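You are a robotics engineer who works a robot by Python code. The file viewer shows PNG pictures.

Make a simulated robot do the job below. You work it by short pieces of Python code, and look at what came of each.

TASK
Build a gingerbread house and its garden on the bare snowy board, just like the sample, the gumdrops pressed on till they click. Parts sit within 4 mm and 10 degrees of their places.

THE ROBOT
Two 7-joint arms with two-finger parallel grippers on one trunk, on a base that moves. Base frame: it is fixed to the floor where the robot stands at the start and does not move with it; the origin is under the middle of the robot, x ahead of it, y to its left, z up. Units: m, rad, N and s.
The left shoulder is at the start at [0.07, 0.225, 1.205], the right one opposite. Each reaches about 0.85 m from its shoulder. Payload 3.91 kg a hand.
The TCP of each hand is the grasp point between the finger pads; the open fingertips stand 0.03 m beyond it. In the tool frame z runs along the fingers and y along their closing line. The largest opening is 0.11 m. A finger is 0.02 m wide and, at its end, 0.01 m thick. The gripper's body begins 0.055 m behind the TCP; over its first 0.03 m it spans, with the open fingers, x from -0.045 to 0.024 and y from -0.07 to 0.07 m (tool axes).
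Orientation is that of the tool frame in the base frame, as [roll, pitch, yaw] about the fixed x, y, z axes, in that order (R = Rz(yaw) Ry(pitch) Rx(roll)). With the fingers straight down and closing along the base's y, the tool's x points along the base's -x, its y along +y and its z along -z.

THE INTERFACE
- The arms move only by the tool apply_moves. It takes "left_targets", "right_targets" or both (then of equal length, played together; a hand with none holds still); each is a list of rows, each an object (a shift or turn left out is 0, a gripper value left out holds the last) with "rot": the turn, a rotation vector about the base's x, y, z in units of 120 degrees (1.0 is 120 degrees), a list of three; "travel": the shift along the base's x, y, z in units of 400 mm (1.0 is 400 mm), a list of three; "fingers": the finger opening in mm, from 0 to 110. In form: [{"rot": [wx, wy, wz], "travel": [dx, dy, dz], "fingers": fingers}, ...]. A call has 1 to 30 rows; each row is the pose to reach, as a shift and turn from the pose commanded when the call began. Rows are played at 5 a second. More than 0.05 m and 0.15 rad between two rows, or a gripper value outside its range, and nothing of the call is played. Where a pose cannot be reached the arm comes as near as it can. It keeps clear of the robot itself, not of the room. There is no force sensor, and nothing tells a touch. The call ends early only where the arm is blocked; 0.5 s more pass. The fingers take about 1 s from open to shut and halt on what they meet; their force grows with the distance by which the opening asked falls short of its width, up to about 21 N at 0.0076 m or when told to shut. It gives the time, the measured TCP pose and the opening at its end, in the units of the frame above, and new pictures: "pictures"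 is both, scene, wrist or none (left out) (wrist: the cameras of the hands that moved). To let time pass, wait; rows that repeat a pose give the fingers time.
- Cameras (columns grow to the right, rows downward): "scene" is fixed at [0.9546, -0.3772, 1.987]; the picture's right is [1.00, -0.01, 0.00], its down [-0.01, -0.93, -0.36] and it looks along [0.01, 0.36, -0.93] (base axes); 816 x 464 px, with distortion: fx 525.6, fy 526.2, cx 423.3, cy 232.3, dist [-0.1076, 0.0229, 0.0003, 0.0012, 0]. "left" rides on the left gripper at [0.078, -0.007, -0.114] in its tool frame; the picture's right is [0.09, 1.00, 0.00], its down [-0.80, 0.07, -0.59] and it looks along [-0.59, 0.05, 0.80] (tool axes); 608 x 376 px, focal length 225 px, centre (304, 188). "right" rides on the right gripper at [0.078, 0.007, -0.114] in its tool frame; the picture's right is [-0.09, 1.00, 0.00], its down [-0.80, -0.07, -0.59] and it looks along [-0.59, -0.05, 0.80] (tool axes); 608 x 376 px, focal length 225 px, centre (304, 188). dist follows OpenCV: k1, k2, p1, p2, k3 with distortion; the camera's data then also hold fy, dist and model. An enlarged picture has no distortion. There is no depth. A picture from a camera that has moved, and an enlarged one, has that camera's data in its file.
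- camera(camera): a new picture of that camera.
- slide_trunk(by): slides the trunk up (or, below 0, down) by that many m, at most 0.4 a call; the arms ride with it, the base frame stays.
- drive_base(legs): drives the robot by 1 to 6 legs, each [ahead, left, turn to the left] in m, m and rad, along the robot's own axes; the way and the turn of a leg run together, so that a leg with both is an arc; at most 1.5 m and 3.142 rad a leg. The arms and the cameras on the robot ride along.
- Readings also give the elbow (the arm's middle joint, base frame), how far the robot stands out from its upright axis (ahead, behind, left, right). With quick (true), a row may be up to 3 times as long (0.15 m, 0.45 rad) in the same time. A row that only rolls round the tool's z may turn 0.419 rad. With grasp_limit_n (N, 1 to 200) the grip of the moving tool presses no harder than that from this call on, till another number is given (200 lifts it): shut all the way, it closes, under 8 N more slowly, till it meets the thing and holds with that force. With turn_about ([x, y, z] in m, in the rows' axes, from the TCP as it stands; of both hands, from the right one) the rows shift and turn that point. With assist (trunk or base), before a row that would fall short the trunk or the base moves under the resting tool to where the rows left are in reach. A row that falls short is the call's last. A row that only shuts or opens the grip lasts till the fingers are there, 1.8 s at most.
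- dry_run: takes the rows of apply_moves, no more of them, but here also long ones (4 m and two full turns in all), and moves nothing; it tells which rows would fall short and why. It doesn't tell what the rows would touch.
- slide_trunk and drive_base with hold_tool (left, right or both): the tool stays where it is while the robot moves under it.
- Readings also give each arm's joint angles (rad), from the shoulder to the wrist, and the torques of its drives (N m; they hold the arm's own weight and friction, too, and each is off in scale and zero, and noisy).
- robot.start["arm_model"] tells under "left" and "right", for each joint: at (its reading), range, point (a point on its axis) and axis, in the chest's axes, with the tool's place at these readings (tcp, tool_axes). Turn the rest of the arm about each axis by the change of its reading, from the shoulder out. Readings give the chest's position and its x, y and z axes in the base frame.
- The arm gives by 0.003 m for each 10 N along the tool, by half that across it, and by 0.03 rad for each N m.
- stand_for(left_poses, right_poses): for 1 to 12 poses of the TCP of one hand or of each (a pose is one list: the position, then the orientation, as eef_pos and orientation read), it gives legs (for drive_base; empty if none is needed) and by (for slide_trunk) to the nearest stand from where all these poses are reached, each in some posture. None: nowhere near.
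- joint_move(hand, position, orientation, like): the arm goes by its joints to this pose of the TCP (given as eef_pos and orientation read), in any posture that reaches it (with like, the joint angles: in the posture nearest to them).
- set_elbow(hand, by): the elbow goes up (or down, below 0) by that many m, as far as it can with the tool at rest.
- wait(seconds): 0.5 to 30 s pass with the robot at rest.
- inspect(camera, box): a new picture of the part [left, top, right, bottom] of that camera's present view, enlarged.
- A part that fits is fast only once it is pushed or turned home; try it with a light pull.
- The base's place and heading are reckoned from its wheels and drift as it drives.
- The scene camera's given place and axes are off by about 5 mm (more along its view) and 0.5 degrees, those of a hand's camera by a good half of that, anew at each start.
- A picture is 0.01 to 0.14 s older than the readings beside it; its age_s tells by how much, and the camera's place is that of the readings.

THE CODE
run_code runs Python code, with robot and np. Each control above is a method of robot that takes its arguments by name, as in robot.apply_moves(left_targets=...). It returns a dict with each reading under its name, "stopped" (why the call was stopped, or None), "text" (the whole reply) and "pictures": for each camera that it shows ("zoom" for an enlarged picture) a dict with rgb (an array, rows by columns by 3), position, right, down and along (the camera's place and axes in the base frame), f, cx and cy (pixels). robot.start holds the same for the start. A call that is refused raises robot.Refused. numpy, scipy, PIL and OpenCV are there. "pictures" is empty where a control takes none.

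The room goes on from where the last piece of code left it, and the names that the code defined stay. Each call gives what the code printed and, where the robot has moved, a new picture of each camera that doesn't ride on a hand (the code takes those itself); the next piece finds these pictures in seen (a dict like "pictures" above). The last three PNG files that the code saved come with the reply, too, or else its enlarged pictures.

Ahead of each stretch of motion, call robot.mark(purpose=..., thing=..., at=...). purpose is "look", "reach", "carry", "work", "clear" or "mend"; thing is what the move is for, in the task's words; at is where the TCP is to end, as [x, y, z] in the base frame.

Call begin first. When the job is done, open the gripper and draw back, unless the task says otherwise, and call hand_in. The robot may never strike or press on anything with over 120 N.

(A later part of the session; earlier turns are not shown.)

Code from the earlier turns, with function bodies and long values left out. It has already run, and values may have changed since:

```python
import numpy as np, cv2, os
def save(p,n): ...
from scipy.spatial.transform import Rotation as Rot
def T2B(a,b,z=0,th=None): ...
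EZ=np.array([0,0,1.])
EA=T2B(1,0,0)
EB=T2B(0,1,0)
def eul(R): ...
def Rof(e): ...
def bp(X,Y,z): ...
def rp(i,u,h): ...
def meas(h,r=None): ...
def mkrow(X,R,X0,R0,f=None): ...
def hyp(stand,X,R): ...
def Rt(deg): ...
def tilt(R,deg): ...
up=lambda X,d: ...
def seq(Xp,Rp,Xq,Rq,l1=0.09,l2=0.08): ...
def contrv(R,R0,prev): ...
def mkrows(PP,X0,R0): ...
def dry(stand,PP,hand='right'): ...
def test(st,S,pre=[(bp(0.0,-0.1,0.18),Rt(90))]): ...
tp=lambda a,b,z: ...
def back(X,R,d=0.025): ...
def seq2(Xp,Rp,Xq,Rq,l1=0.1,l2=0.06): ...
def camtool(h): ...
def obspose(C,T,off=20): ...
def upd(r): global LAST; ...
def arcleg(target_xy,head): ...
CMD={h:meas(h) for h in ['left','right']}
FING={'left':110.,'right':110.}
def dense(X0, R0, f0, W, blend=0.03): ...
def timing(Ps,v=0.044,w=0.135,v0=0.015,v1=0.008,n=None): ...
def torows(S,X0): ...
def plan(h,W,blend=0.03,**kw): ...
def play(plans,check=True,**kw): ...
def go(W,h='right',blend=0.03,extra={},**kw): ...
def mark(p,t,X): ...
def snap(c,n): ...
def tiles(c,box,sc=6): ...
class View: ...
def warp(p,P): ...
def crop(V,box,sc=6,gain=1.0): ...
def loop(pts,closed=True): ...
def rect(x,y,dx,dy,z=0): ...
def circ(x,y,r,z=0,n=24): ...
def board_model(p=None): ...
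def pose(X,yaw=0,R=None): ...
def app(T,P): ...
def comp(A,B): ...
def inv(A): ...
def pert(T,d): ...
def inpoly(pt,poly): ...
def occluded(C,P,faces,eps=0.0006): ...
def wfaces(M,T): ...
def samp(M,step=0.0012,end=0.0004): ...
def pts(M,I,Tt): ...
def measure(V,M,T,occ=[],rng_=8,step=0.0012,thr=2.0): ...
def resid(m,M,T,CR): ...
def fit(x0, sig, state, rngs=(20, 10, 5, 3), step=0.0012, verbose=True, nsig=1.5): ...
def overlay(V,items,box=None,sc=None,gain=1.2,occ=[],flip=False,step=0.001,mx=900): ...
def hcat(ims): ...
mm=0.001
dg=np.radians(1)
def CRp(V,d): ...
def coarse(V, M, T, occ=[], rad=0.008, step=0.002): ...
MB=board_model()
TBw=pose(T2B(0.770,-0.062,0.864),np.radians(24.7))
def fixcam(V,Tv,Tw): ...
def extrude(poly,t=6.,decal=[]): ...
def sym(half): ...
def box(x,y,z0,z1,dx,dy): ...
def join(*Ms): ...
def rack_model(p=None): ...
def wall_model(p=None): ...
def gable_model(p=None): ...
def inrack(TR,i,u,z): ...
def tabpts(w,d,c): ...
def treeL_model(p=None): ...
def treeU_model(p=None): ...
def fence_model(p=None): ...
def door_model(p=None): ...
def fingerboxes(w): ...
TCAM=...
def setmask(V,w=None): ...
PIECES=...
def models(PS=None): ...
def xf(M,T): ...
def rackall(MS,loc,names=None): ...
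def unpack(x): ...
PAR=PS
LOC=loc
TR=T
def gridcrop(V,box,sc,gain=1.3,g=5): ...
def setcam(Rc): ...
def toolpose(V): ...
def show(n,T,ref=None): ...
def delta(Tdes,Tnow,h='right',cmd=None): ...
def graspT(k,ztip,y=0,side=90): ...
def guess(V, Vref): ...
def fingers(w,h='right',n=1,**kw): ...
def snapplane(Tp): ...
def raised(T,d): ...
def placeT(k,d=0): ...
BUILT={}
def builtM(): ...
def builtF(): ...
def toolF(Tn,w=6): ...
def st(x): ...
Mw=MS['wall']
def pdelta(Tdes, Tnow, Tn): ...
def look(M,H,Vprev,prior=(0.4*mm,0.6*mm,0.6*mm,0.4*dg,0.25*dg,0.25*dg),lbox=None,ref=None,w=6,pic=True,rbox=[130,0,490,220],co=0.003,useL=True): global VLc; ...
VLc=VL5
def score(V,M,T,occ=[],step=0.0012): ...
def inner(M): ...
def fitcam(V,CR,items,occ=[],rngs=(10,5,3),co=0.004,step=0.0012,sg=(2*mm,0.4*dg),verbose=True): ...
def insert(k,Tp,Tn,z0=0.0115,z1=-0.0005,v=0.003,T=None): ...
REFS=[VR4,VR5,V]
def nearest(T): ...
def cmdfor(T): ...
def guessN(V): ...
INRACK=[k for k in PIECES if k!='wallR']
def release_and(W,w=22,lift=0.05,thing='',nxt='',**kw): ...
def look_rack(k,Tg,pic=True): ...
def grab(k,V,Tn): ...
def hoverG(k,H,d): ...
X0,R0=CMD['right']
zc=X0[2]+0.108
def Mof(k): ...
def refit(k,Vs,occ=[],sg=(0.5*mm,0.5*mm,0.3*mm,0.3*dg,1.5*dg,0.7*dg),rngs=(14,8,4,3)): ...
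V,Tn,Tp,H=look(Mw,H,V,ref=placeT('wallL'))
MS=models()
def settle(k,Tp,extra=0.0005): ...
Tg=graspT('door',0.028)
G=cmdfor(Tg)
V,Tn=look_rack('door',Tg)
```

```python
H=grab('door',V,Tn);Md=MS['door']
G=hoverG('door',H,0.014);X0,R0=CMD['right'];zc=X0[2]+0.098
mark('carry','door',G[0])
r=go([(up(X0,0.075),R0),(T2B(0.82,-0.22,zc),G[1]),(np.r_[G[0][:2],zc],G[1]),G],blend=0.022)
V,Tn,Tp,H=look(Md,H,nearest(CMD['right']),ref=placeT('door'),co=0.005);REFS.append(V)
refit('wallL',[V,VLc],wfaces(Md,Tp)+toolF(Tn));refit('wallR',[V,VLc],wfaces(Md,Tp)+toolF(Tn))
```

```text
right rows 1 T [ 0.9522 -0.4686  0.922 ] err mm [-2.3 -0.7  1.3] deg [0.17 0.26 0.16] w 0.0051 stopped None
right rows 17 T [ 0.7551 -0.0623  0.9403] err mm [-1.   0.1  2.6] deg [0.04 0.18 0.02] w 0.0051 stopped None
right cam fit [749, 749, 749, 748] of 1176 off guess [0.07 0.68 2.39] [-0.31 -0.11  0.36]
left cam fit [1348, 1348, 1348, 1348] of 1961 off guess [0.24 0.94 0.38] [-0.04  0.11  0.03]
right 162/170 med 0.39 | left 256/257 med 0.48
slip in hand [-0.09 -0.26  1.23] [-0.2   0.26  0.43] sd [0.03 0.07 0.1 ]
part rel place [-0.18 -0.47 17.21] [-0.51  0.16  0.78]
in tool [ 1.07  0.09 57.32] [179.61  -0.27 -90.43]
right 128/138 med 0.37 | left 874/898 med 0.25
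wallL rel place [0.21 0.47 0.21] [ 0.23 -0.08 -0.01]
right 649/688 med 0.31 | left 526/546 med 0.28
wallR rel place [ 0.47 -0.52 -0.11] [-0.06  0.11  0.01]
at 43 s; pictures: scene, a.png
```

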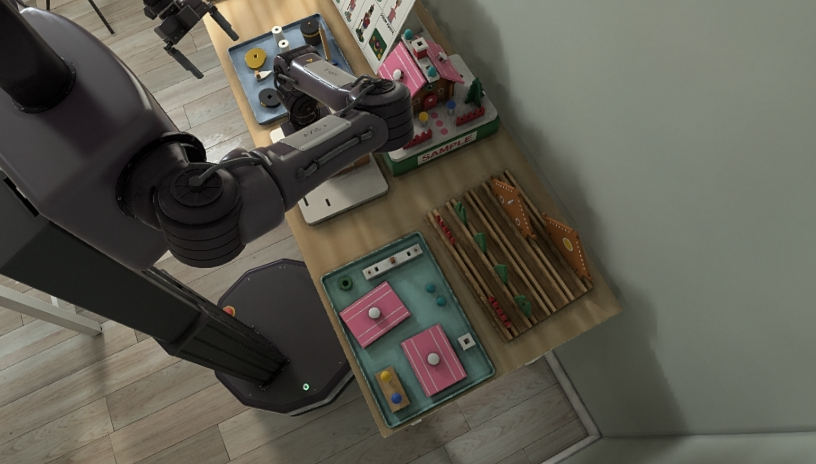

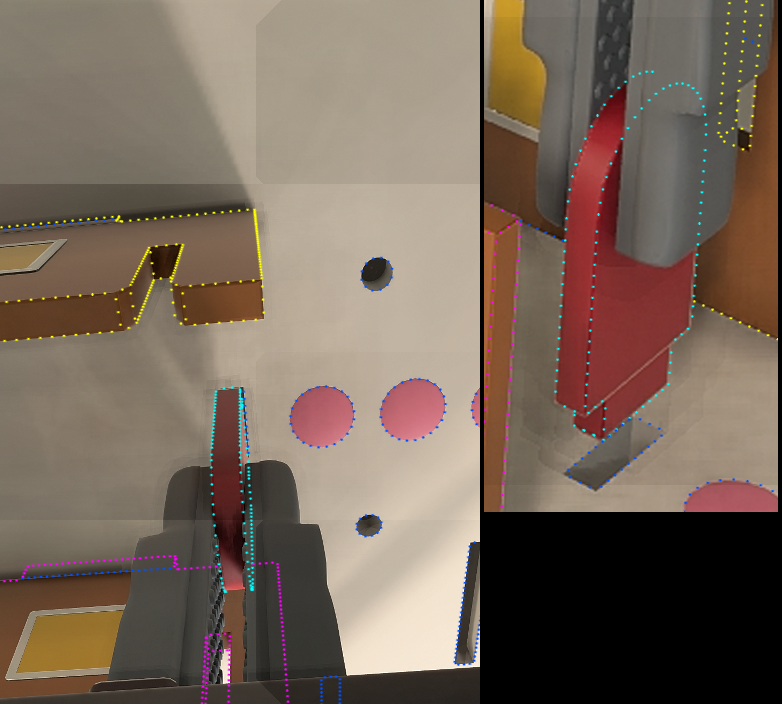

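```python
def shapefit(a,kk,sg,fn,Tp,Tn,V,w=6):
    def st(x):
        M=fn({**PAR[a],**{k:PAR[a][k]+v for k,v in zip(kk,x[6:])}});T=pert(Tp,x[:6]);o=builtF()
        return [(V,V.CR,M,T,o),(VLc,VLc.CR,M,T,o+toolF(Tn,w))]
    x=fit(np.zeros(6+len(kk)),[0.4*mm,0.6*mm,1.5*mm,0.3*dg,0.2*dg,0.2*dg]+sg,st,rngs=(6,4,3),step=0.0004)
    for k,v in zip(kk,x[6:]): PAR[a][k]+=v
    print({k:round(float(PAR[a][k]),2) for k in kk},fit.sd[6:]);MS.update(models());return pert(Tp,x[:6])
Tp=shapefit('D',['w','zc','tab','tw'],[0.3,1.5,1,0.5],door_model,Tp,Tn,V);Md=MS['door'];show('part',Tp,placeT('door'));H=comp(inv(Tn),Tp)
r=insert('door',Tp,Tn,z0=0.012,z1=-0.0007)
V,Tn,Tp,H=look(Md,H,V,ref=placeT('door'))
```

```text
right 251/257 med 0.44 | left 381/393 med 0.34
{'w': 16.19, 'zc': 35.66, 'tab': 7.94, 'tw': 20.38} [0.0861 0.4988 0.1829 0.2929]
part [-0.22 -0.51 17.26] [-0.77  0.18  0.94]
right rows 6 T [ 0.7541 -0.0637  0.9231] err mm [-2.1 -1.   3.4] deg [-0.05 -0.35 -0.08] w 0.0051 stopped None
right cam fit [756, 756, 755, 755] of 1049 off guess [-1.69 -0.48  1.07] [-0.   -0.35 -0.12]
left cam fit [1334, 1334, 1334, 1333] of 1768 off guess [-0.04 -0.75  0.34] [ 0.06 -0.02 -0.01]
right 125/133 med 0.42 | left 180/184 med 0.40
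slip in hand [-0.01  0.09  0.06] [ 0.06 -0.13  0.31] sd [0.05 0.1  0.14]
part rel place [-0.48 -0.41  0.49] [ 0.05 -0.48  0.19]
in tool [ 1.01  0.14 57.21] [179.41  -0.16 -90.9 ]
at 45 s; pictures: scene, a.png
```

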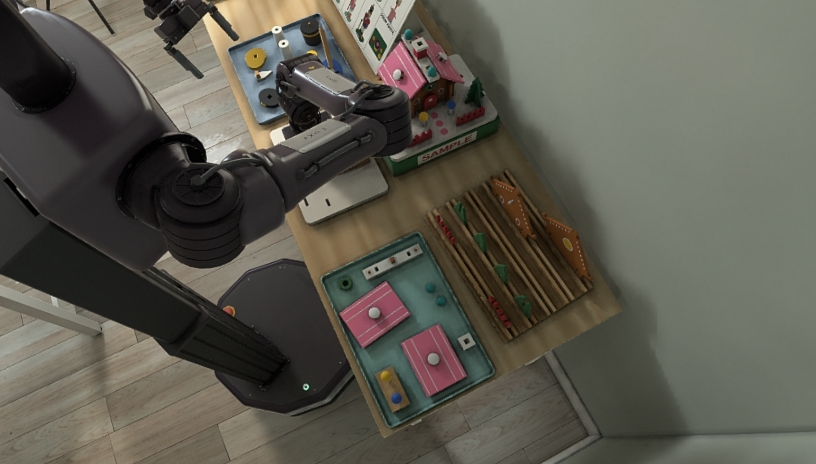

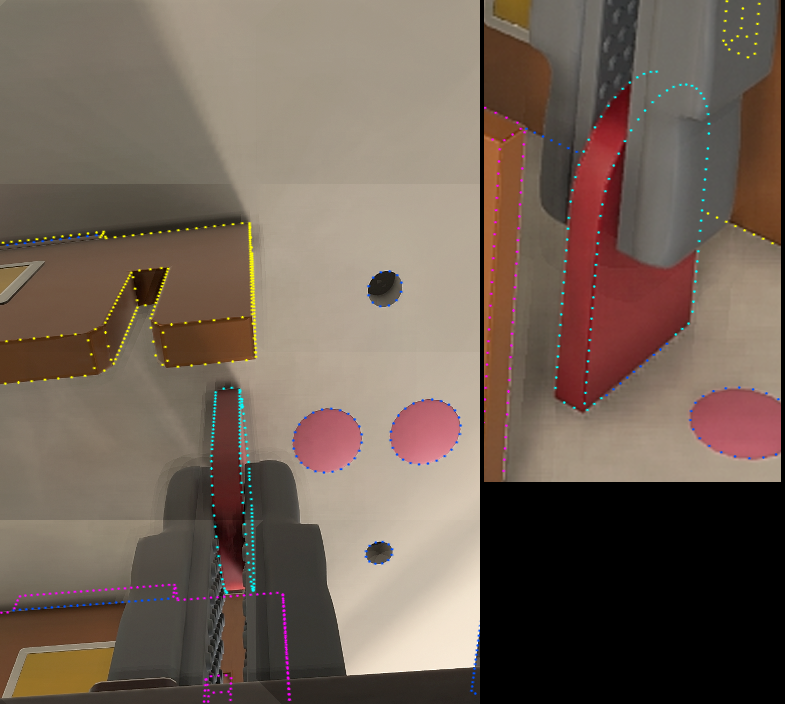

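```python
def settle(k,Tp,extra=0.0005):
    dz=comp(inv(placeT(k)),Tp)[0][2]
    if dz>0.0008:
        X0,R0=CMD['right'];play({'right':np.array([np.r_[X0-EZ*(dz+extra),0,0,0,FING['right']]])},check=False)
    BUILT[k]=(np.r_[Tp[0][:2],placeT(k)[0][2]],Tp[1])
settle('door',Tp)
Tg=graspT('treeR',0.040);G=cmdfor(Tg)
r=release_and([(T2B(0.82,-0.2,1.01),Rt(92)),(up(G[0],0.07),G[1]),(G[0],G[1],20)],w=20,lift=0.085,thing='door',nxt='tree, lower half')
V,Tn=look_rack('treeR',Tg)
```

```text
right rows 1 T [ 0.7539 -0.0639  0.9222] err mm [-2.3 -1.3  2.5] deg [ 0.01 -0.   -0.13] w 0.02 stopped None
right rows 19 T [ 1.0129 -0.5898  0.9367] err mm [-3. -2.  4.] deg [ 0.08  0.02 -0.3 ] w 0.02 stopped None
right cam fit [1041, 1038, 463, 407] of 1661 off guess [-1.65 -1.63  0.28] [ 0.1  -0.08 -0.15]
tool rel grasp [ 1.3   1.41 -0.43] [ 0.09 -0.1   0.15]
at 51 s; pictures: scene, a.png
```

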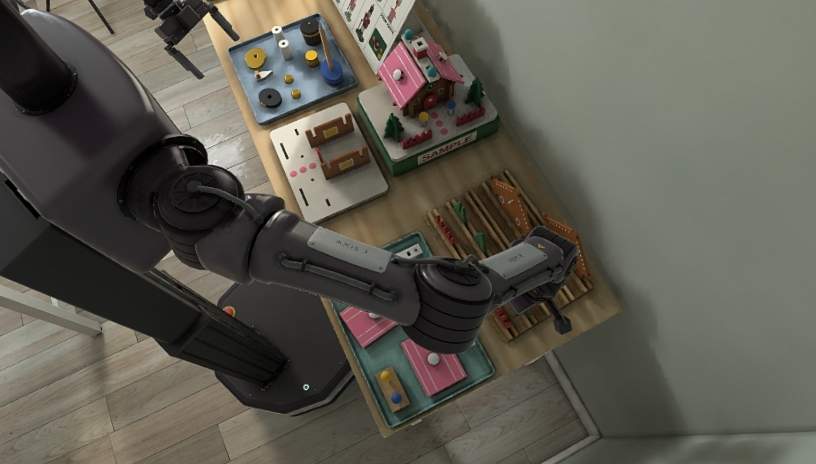

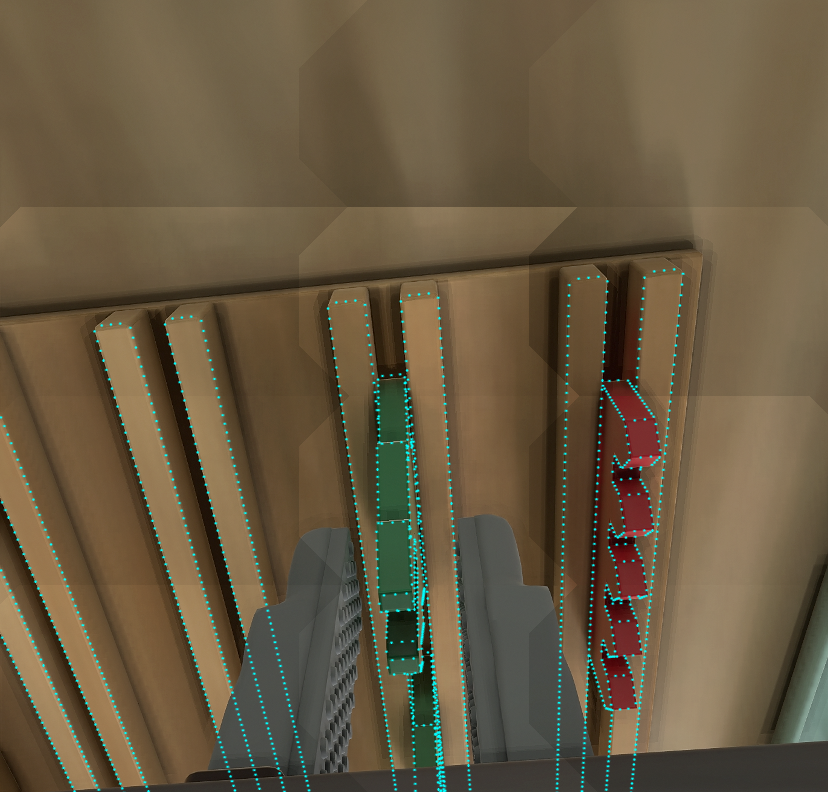

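```python
def grab(k,Tg,Tn,thr=0.0007):
    e=comp(inv(Tg),Tn)[0];X0,R0=CMD['right'];rows=[]
    if abs(e[1])>thr:
        d=-Tg[1]@np.array([e[0],e[1],0]);X0=X0+d;Tn=(Tn[0]+d,Tn[1]);rows.append(np.r_[X0,0,0,0,FING['right']-4])
    rows.append(np.r_[X0,0,0,0,0]);play({'right':np.array(rows)},check=False)
    H=snapplane(comp(inv(Tn),comp(TR,LOC[k])));INRACK.remove(k);return H
H=grab('treeR',Tg,Tn);M=MS['treeL']
G=hoverG('treeR',H,0.014);X0,R0=CMD['right']
mark('carry','tree, lower half',G[0])
r=go([(up(X0,0.075),R0),(T2B(0.90,-0.50,X0[2]+0.075),R0),(up(G[0],0.04),G[1]),G],blend=0.022)
V,Tn,Tp,H=look(M,H,nearest(CMD['right']),ref=placeT('treeR'),co=0.005);REFS.append(V)
refit('door',[VLc],wfaces(M,Tp)+toolF(Tn))
```

```text
right rows 2 T [ 1.0148 -0.5898  0.9356] err mm [-2.4 -3.4  2.9] deg [ 0.07  0.08 -0.3 ] w 0.0054 stopped None
right rows 17 T [ 0.7277 -0.1731  0.9508] err mm [-2.4 -1.9  3.2] deg [ 0.05  0.07 -0.03] w 0.0054 stopped None
right cam fit [437, 402, 382, 286] of 562 off guess [-0.12 -1.5   0.6 ] [ 0.11  0.13 -0.11]
left cam fit [1659, 1659, 1659, 1659] of 2321 off guess [ 0.08  0.02 -0.2 ] [-0.02  0.   -0.01]
right 223/264 med 0.40 | left 410/419 med 0.43
slip in hand [-0.12  0.08  0.24] [-0.08  0.16  0.08] sd [0.03 0.11 0.08]
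part rel place [-0.5  -1.06 14.98] [ 0.03  0.28 -0.03]
in tool [ 0.04  0.12 70.19] [179.82  -0.16 -90.08]
left 225/227 med 0.31
door rel place [-0.39 -0.46  0.04] [0.09 0.22 0.36]
at 57 s; pictures: scene, a.png
```

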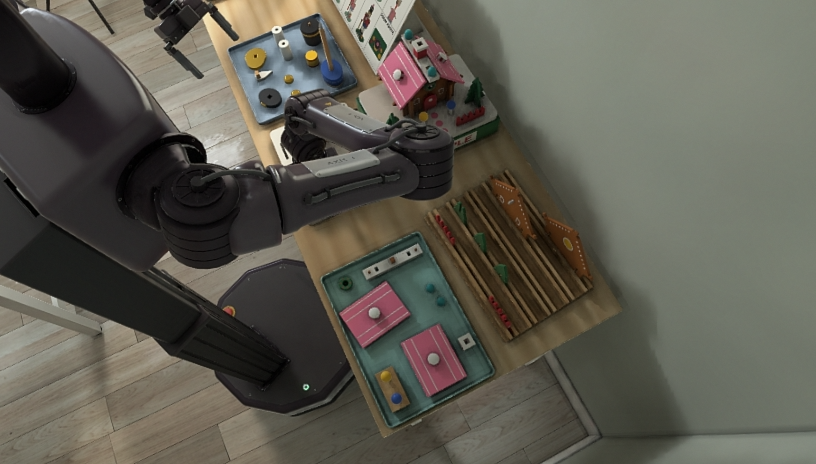

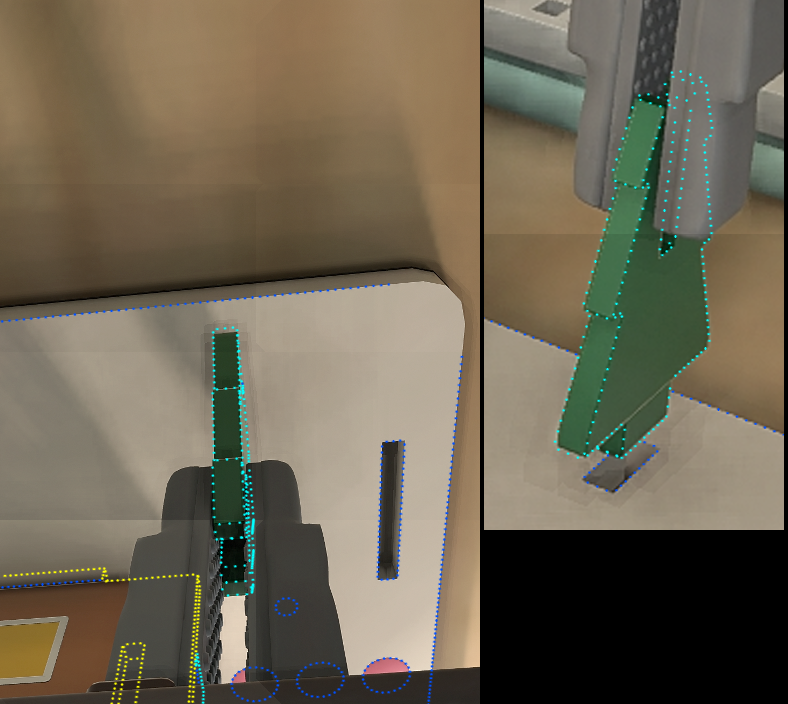

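```python
r=insert('treeR',Tp,Tn,z0=0.012,z1=-0.0009)
V,Tn,Tp,H=look(M,H,V,ref=placeT('treeR'))
```

```text
right rows 6 T [ 0.7296 -0.1711  0.9355] err mm [-0.6 -1.   3.8] deg [-0.09  0.18 -0.12] w 0.0054 stopped None
right cam fit [410, 410, 264, 264] of 493 off guess [1.01 0.8  1.11] [-0.18  0.18  0.  ]
left cam fit [1677, 1677, 1677, 1677] of 2299 off guess [-0.38 -0.01  0.06] [-0.01 -0.05  0.01]
right 192/219 med 0.36 | left 338/341 med 0.34
slip in hand [ 0.1  -0.04  0.07] [-0.01 -0.06 -0.06] sd [0.04 0.11 0.09]
part rel place [0.53 0.19 0.01] [-0.19  0.12 -0.06]
in tool [ 0.07  0.03 70.12] [179.81  -0.1  -90.03]
at 58 s; pictures: scene, a.png
```

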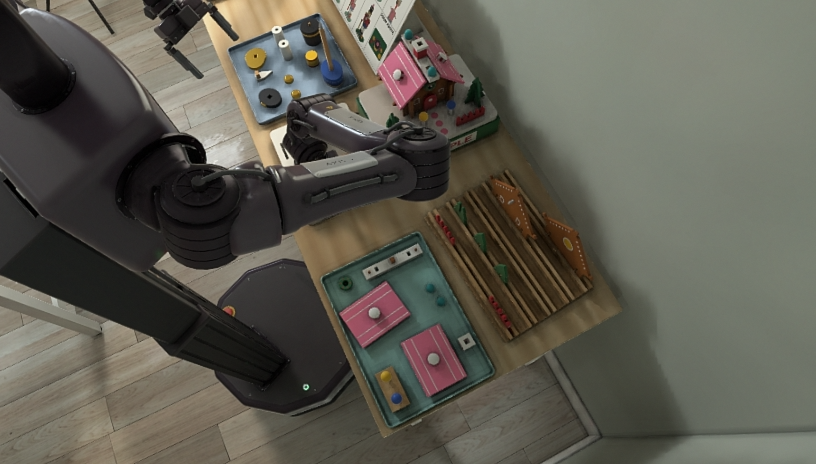

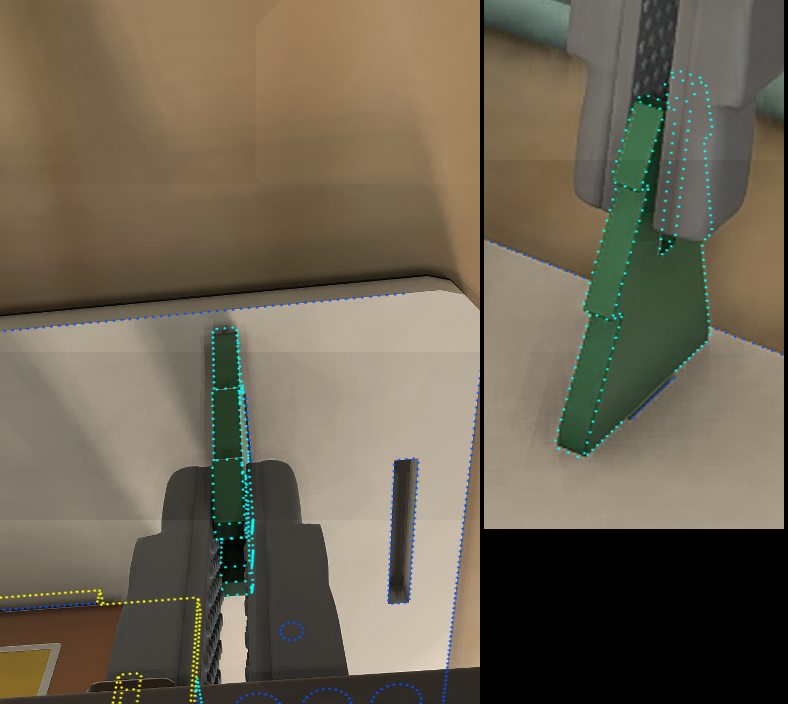

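```python
settle('treeR',Tp)
Tg=graspT('treeR2',0.0665);G=cmdfor(Tg)
r=release_and([(T2B(0.88,-0.38,1.02),Rt(93)),(up(G[0],0.06),G[1]),(G[0],G[1],20)],w=20,lift=0.06,thing='tree, lower half',nxt='tree, upper half')
V,Tn=look_rack('treeR2',Tg)
```

```text
right rows 1 T [ 0.7286 -0.171   0.9339] err mm [-1.6 -1.   2.2] deg [-0.2   0.18 -0.12] w 0.0206 stopped None
right rows 15 T [ 1.007  -0.5086  0.9523] err mm [-1.3 -3.5  2.1] deg [-0.14 -0.07  0.04] w 0.0206 stopped None
right cam fit [1525, 1525, 1524, 1521] of 2442 off guess [ 0.14 -0.42 -1.05] [-0.1  -0.16 -0.01]
tool rel grasp [ 0.67 -0.42  1.19] [0.15 0.11 0.01]
at 63 s; pictures: scene, a.png
```

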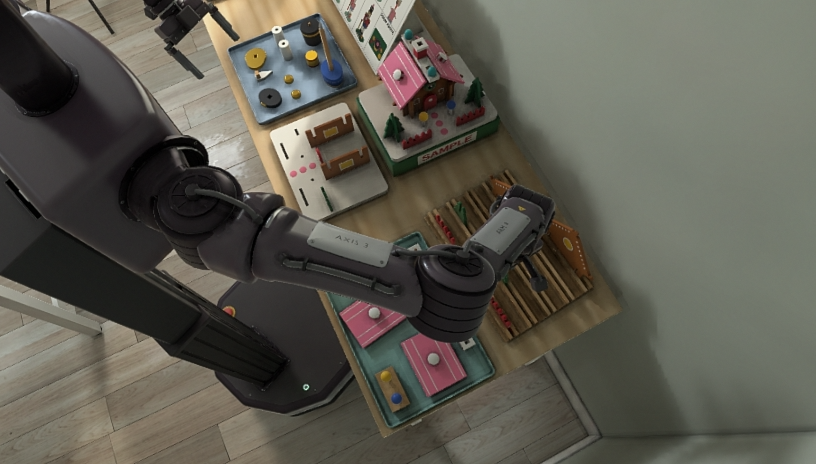

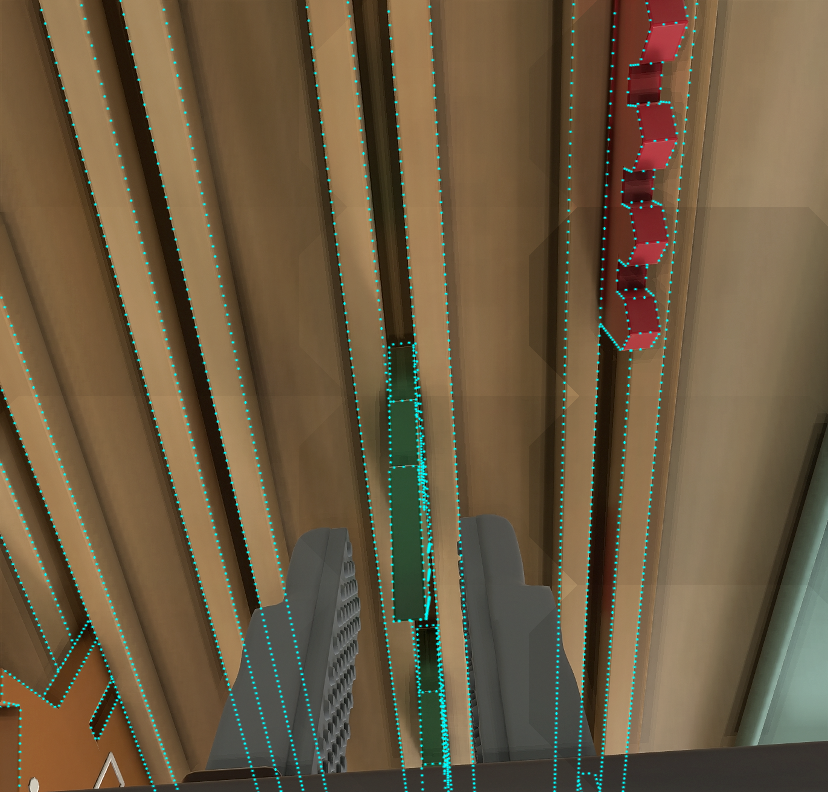

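```python
H=grab('treeR2',Tg,Tn);M=MS['treeU']
G=hoverG('treeR2',H,0.069);X0,R0=CMD['right']
mark('carry','tree, upper half',G[0])
r=go([(up(X0,0.085),R0),(T2B(0.91,-0.43,X0[2]+0.095),Rt(115)),(up(G[0],0.016),G[1]),G],blend=0.018)
V,Tn,Tp,H=look(M,H,nearest(CMD['right']),ref=placeT('treeR2'),co=0.005,lbox=[225,10,395,200]);REFS.append(V)
refit('treeR',[V,VLc],wfaces(M,Tp)+toolF(Tn))
```

```text
right rows 1 T [ 1.0071 -0.5062  0.9515] err mm [-1.2 -1.1  1.3] deg [-0.14 -0.07 -0.02] w 0.0055 stopped None
right rows 16 T [ 0.7291 -0.1725  1.0286] err mm [-2.7 -2.3  0.4] deg [-0.14  0.19 -0.03] w 0.0054 stopped None
right cam fit [1064, 1064, 1062, 1058] of 1734 off guess [ 1.17  0.93 -0.6 ] [-0.32  0.23 -0.16]
left cam fit [1872, 1872, 1872, 1872] of 2629 off guess [ 0.29  0.11 -0.2 ] [-0.01  0.03  0.01]
right 391/411 med 0.27 | left 597/620 med 0.26
slip in hand [-0.39 -0.62 -0.22] [-0.02  0.31  0.07] sd [0.02 0.05 0.06]
part rel place [-0.43 -0.97 68.46] [ 0.21  0.62 -0.09]
in tool [-0.23  0.39 95.53] [-179.9    -0.31  -90.07]
right 367/400 med 0.52 | left 428/445 med 0.46
treeR rel place [0.43 0.4  0.05] [-0.21  0.06  0.38]
at 68 s; pictures: scene, a.png
```

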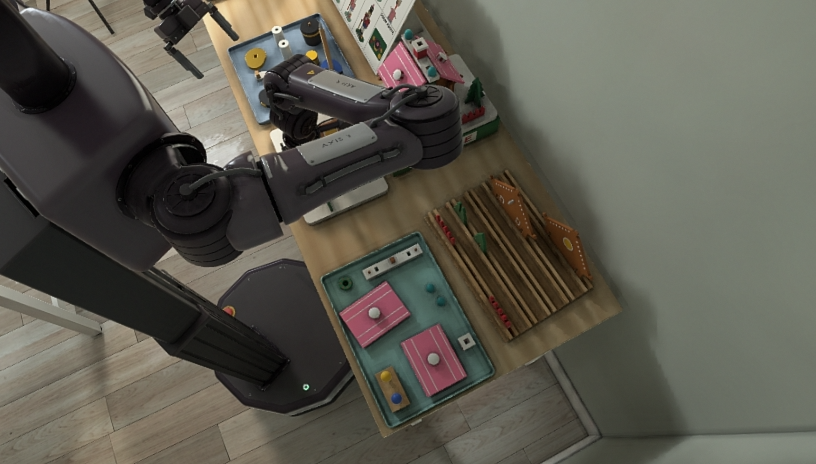

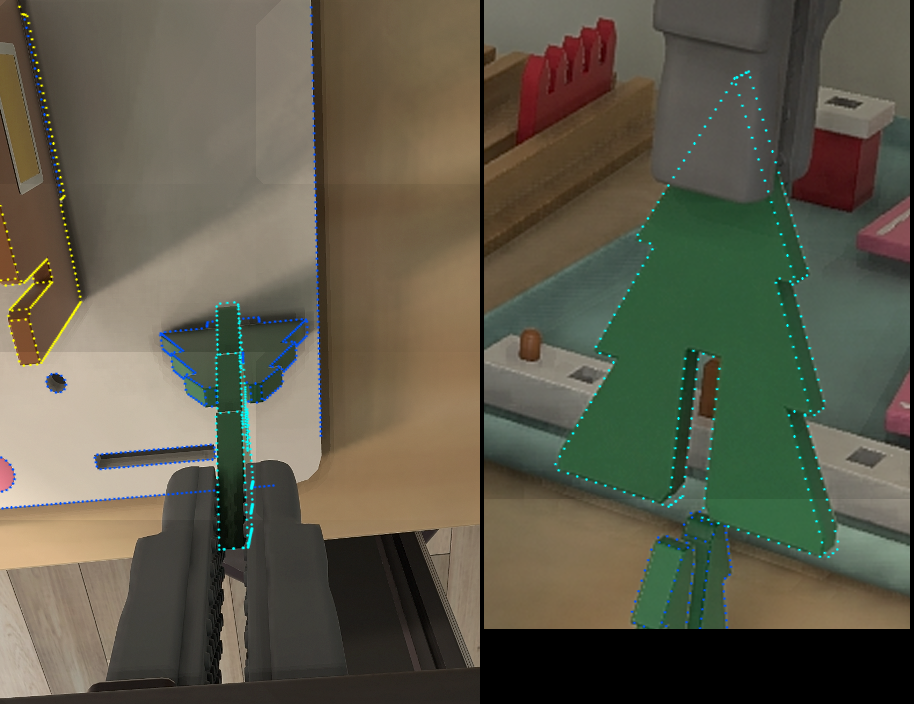

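```python
PAR['T']['cb']=1.7;MS.update(models());M=MS['treeU']
def level(T): return pose(np.r_[T[0][:2],TBw[0][2]],eul(T[1])[2])
Tt=comp(level(BUILT['treeR']),pose([0,0,0],np.pi/2))
r=insert('treeR2',Tp,Tn,z0=0.066,z1=0.035,v=0.008,T=Tt)
V,Tn,Tp,H=look(M,H,V,ref=Tt,lbox=[225,10,395,200])
```

```text
right rows 5 T [ 0.7295 -0.174   0.9958] err mm [-1.4 -3.6  1.1] deg [-0.13 -0.12  0.02] w 0.0054 stopped None
right cam fit [913, 909, 899, 898] of 1540 off guess [-0.31 -2.09  0.19] [ 0.18 -0.23  0.03]
left cam fit [1798, 1798, 1798, 1798] of 2556 off guess [0.11 0.14 0.11] [ 0.   -0.   -0.01]
right 325/341 med 0.24 | left 488/505 med 0.27
slip in hand [ 0.07 -0.13  0.14] [-0.03 -0.02 -0.12] sd [0.04 0.06 0.06]
part rel place [-1.41 -0.65 35.03] [-0.26 -0.2  -0.09]
in tool [-0.1   0.32 95.39] [-179.94   -0.28  -89.95]
at 70 s; pictures: scene, a.png
```

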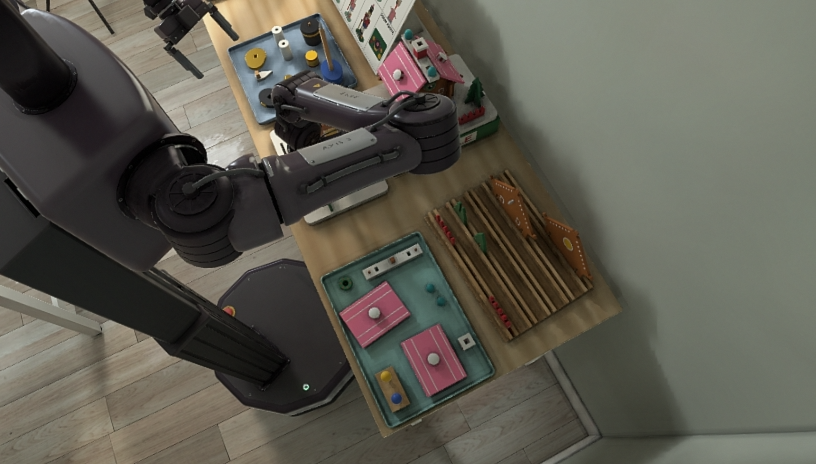

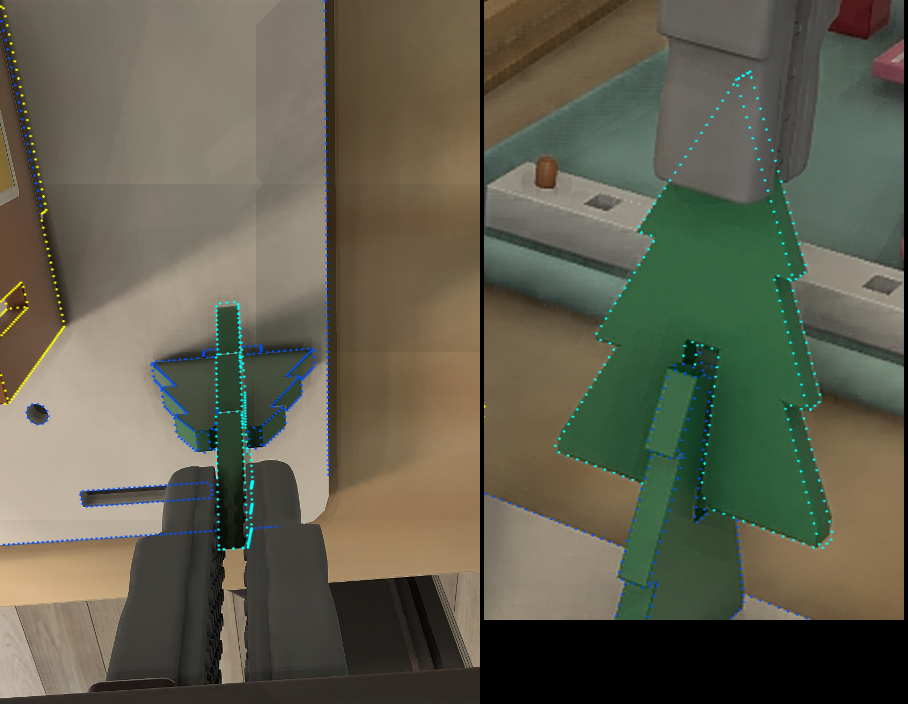

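```python
def insert(k,Tp,Tn,z0=0.0115,z1=-0.0005,v=0.003,T=None,gain=0.8,rg=0.7):
    T=T or placeT(k)
    e=comp(inv(T),Tp);T=comp(T,(np.r_[e[0][:2]*(1-gain),0],Rot.from_rotvec(Rot.from_matrix(e[1]).as_rotvec()*(1-rg)).as_matrix()))
    A=pdelta(raised(T,z0),Tp,Tn);B=pdelta(raised(T,z1),Tp,Tn)
    X0,R0=CMD['right'];rv=Rot.from_matrix(A[1]@R0.T).as_rotvec();n=int(np.ceil((z0-z1)/v))
    S=np.array([np.r_[A[0]+(B[0]-A[0])*t,rv,FING['right']] for t in np.arange(n+1)/n])
    return play({'right':S})
r=insert('treeR2',Tp,Tn,z0=0.0335,z1=-0.0003,v=0.005,T=Tt)
V,Tn,Tp,H=look(M,H,V,ref=Tt,lbox=[225,10,395,200])
```

```text
right rows 8 T [ 0.7283 -0.1723  0.9618] err mm [-2.4 -3.3  2.4] deg [ 0.01 -0.13 -0.1 ] w 0.0054 stopped None
right cam fit [703, 702, 702, 701] of 1235 off guess [-0.37 -0.05  0.61] [ 0.03 -0.03 -0.06]
left cam fit [1753, 1753, 1753, 1753] of 2463 off guess [-0.16 -0.16 -0.15] [ 0.01 -0.    0.02]
right 321/325 med 0.24 | left 417/469 med 0.28
slip in hand [ 0.04  0.09 -0.01] [ 0.03 -0.03  0.01] sd [0.04 0.06 0.06]
part rel place [-0.1   0.19  0.25] [-0.09 -0.12 -0.08]
in tool [-0.19  0.29 95.4 ] [-179.91   -0.25  -89.96]
at 71 s; pictures: scene, a.png
```

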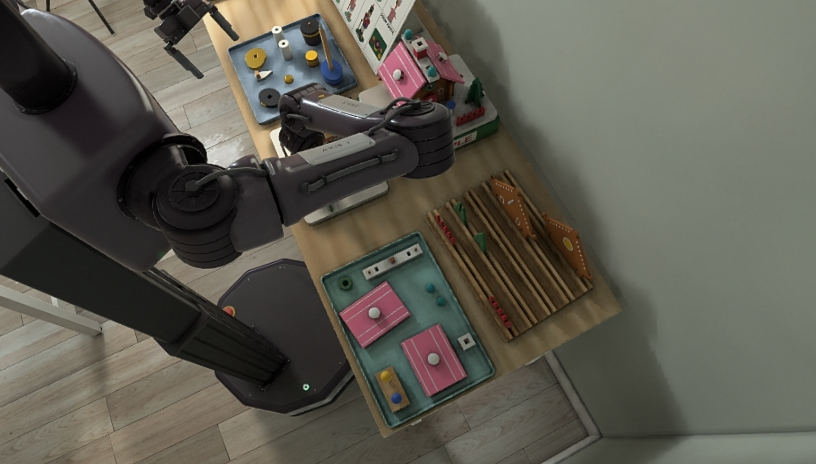

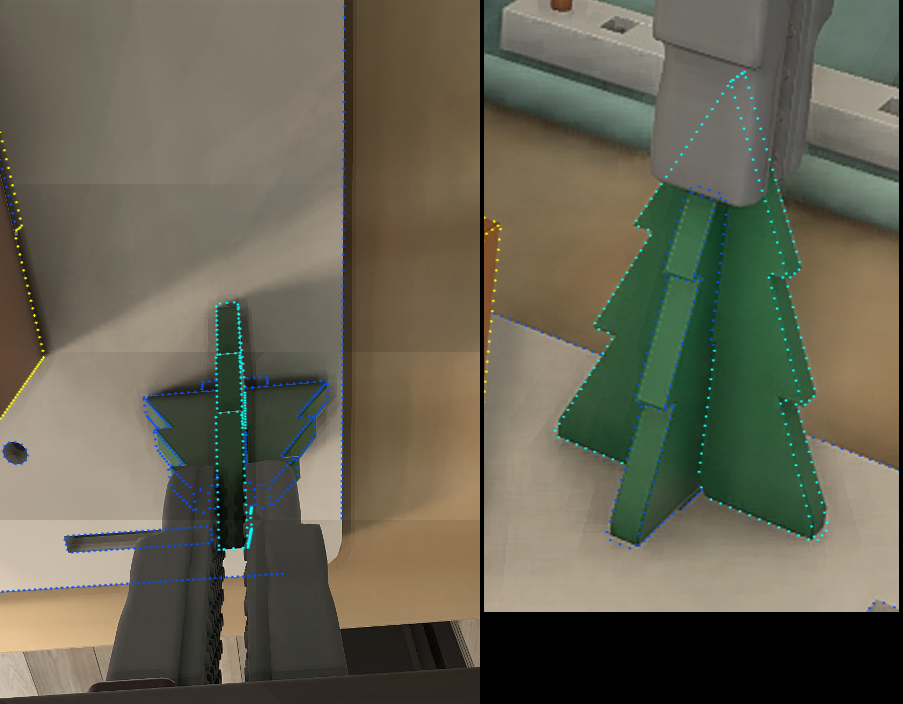

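```python
settle('treeR2',Tp)
Tg=graspT('fenceR',0.0125);G=cmdfor(Tg)
r=release_and([(T2B(0.85,-0.38,1.0),Rt(125)),(up(G[0],0.06),G[1]),(G[0],G[1],20)],w=18,lift=0.05,thing='tree, upper half',nxt='fence')
V,Tn=look_rack('fenceR',Tg)
```

```text
right rows 1 T [ 0.7303 -0.1726  0.9599] err mm [-0.4 -3.5  0.5] deg [ 0.01 -0.13 -0.1 ] w 0.0187 stopped None
right rows 17 T [ 0.964  -0.5782  0.9068] err mm [-2. -2.  2.] deg [ 0.12  0.05 -0.16] w 0.0194 stopped None
right cam fit [572, 571, 522, 443] of 983 off guess [0.59 0.57 0.25] [-0.06 -0.02  0.02]
tool rel grasp [-0.39 -0.65 -0.17] [ 0.01  0.06 -0.02]
at 78 s; pictures: scene, a.png
```

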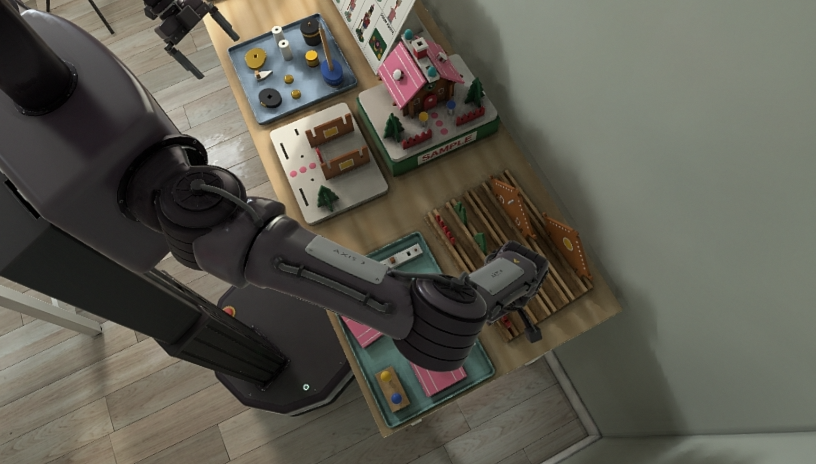

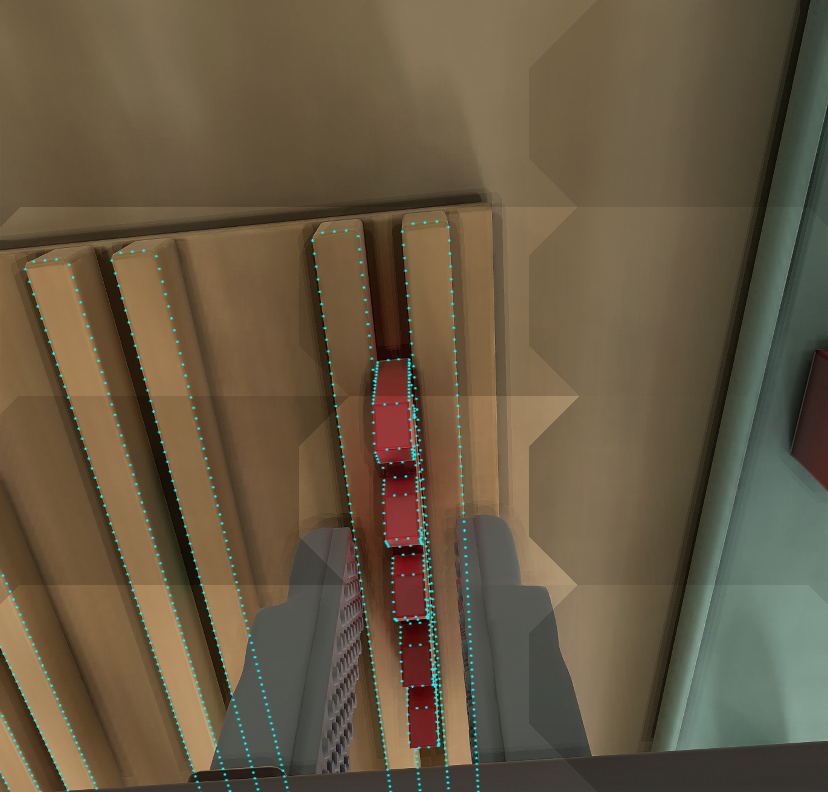

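```python
H=grab('fenceR',Tg,Tn);M=MS['fence']
G=hoverG('fenceR',H,0.014);X0,R0=CMD['right'];zc=X0[2]+0.108
mark('carry','fence',G[0])
r=go([(up(X0,0.07),R0),(T2B(0.75,-0.27,zc),G[1]),(np.r_[G[0][:2],zc],G[1]),G],blend=0.022)
V,Tn,Tp,H=look(M,H,nearest(CMD['right']),ref=placeT('fenceR'),co=0.004);REFS.append(V)
refit('treeR',[V,VLc],wfaces(M,Tp)+toolF(Tn));refit('treeR2',[V,VLc],wfaces(M,Tp)+toolF(Tn))
```

```text
right rows 1 T [ 0.9639 -0.5785  0.907 ] err mm [-2.1 -2.3  2.2] deg [ 0.11  0.11 -0.16] w 0.0054 stopped None
right rows 18 T [ 0.6822 -0.1348  0.9218] err mm [-1.  -3.2  2.7] deg [ 0.09  0.26 -0.14] w 0.0053 stopped None
right cam fit [402, 390, 373, 357] of 1051 off guess [ 0.21  0.19 -2.14] [ 0.    0.2  -0.04]
left cam fit [1669, 1669, 1669, 1669] of 2503 off guess [ 0.27 -0.25  0.34] [ 0.02  0.03 -0.01]
right 280/361 med 0.74 | left 325/332 med 0.59
slip in hand [-0.61 -0.55  1.32] [-0.08  0.41  0.69] sd [0.03 0.1  0.07]
part rel place [-0.89 -0.37 13.16] [-0.08  0.6   0.65]
in tool [ 0.89  0.61 41.35] [179.98  -0.41 -90.69]
right 286/415 med 0.87 | left 234/243 med 0.55
treeR rel place [0.55 0.19 0.46] [-0.07 -0.19 -0.18]
right 337/394 med 0.37 | left 162/164 med 0.58
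treeR2 rel place [ 0.6  -0.77  0.32] [ 0.11 -0.1   0.73]
at 83 s; pictures: scene, a.png
```

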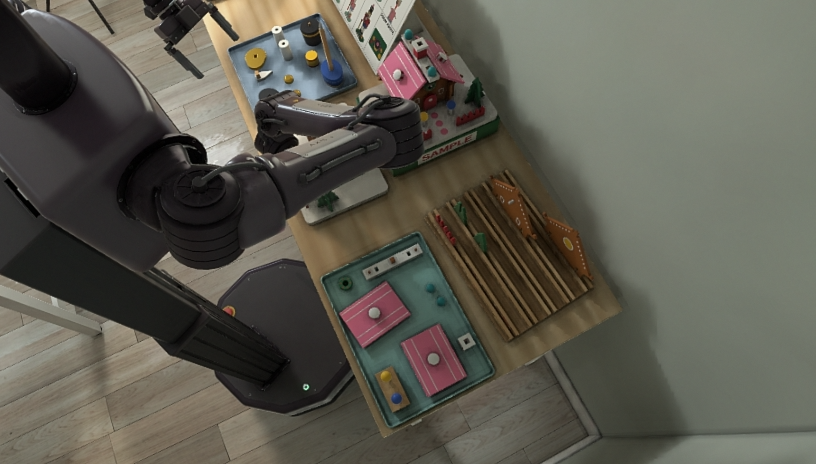

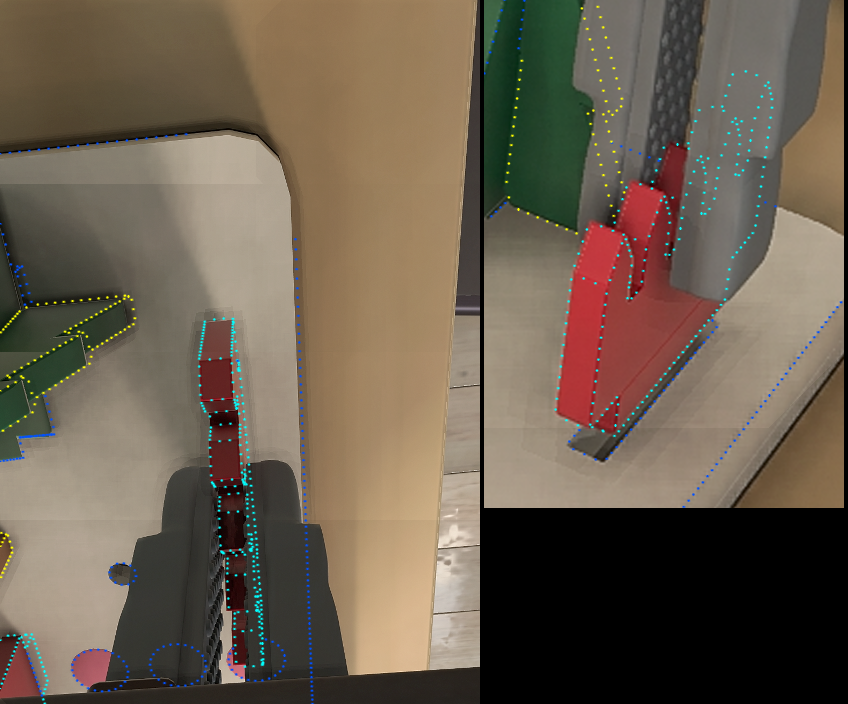

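```python
H0=snapplane(H);H0=(np.array([0.00034,0.0002,0.04267]),H0[1])
def joint(VR,CR,M,H,VL,prior=(0.25*mm,0.5*mm,0.7*mm,0.3*dg,0.15*dg,0.15*dg),w=6,items=None,rngs=(10,5,3)):
    items=[(MB,TBw)]+builtM() if items is None else items
    Ms=join(*[xf(m,t) for m,t in items]);I0=pose([0,0,0]);bo=wfaces(box(0,0,-15,-0.2,210,280),TBw);Ti=inv(TCAM['right'])
    def st(x):
        C=pert(CR,x[:6]);Tn=comp(C,Ti);Tp=comp(Tn,pert(H,x[6:]))
        s=[(VR,C,Ms,I0,wfaces(M,Tp)),(VR,C,M,Tp,Ms['F']+bo)]
        if VL is not None: s.append((VL,VL.CR,M,Tp,Ms['F']+bo+toolF(Tn,w)))
        return s
    x=fit(np.zeros(12),[1.5*mm]*3+[0.3*dg]*3+list(prior),st,rngs=rngs,step=0.0007,verbose=False)
    s=st(x);sc=[score(v,m,t,o,0.0007) for v,c,m,t,o in s]
    return sum(a for a,b in sc),sc,x,s[0][1],pert(H,x[6:])
res=[]
CRg=guess(V,REFS[-2] if False else min(REFS[:-1],key=lambda v:np.linalg.norm(v.cmd[0]-V.cmd[0])+0.15*np.linalg.norm(Rot.from_matrix(v.cmd[1]@V.cmd[1].T).as_rotvec())))
for CR in [CRg,V.CR]+[(CRg[0]+d,CRg[1]) for d in [EA*0.001,-EA*0.001,EB*0.001,-EB*0.001,EZ*0.0015,-EZ*0.0015]]:
    o=joint(V,CR,M,H0,VLc);res.append(o);Tq=comp(comp(o[3],inv(TCAM['right'])),o[4]);print([(int(a),b) for a,b in o[1]],end=' ');show('',Tq,placeT('fenceR'))
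o=max(res,key=lambda o:o[0]);V.CR=o[3];V.C,V.R=V.CR;H=o[4];Tn=toolpose(V);Tp=comp(Tn,H);show('H',H,pose([0,0,0]))
save(overlay(V,[(M,Tp),(MB,TBw)]+builtM(),box=[130,0,400,220],sc=4.5,step=0.002),'a.png')
```

```text
[(803, 1791), (154, 312), (150, 291)]  [-0.87 -0.47 13.11] [-0.2   0.64  0.45]
[(820, 1789), (147, 312), (157, 290)]  [-0.89 -0.5  13.14] [-0.24  0.64  0.49]
[(633, 1789), (181, 314), (145, 293)]  [-0.8  -0.28 13.03] [0.08 0.2  0.43]
[(782, 1793), (155, 312), (165, 291)]  [-0.92 -0.47 13.15] [-0.16  0.63  0.46]
[(633, 1786), (215, 313), (180, 296)]  [-1.   -0.19 13.14] [0.3  0.36 0.21]
[(640, 1793), (201, 313), (176, 297)]  [-1.12 -0.6  13.37] [-0.39  0.65  0.05]
[(500, 1810), (162, 315), (193, 312)]  [-1.19  0.43 13.59] [0.53 0.54 0.48]
[(815, 1790), (150, 313), (156, 290)]  [-0.89 -0.48 13.14] [-0.22  0.64  0.48]
H [ 0.97  0.49 41.46] [179.81  -0.39 -90.5 ]
at 83 s; pictures: a.png
```

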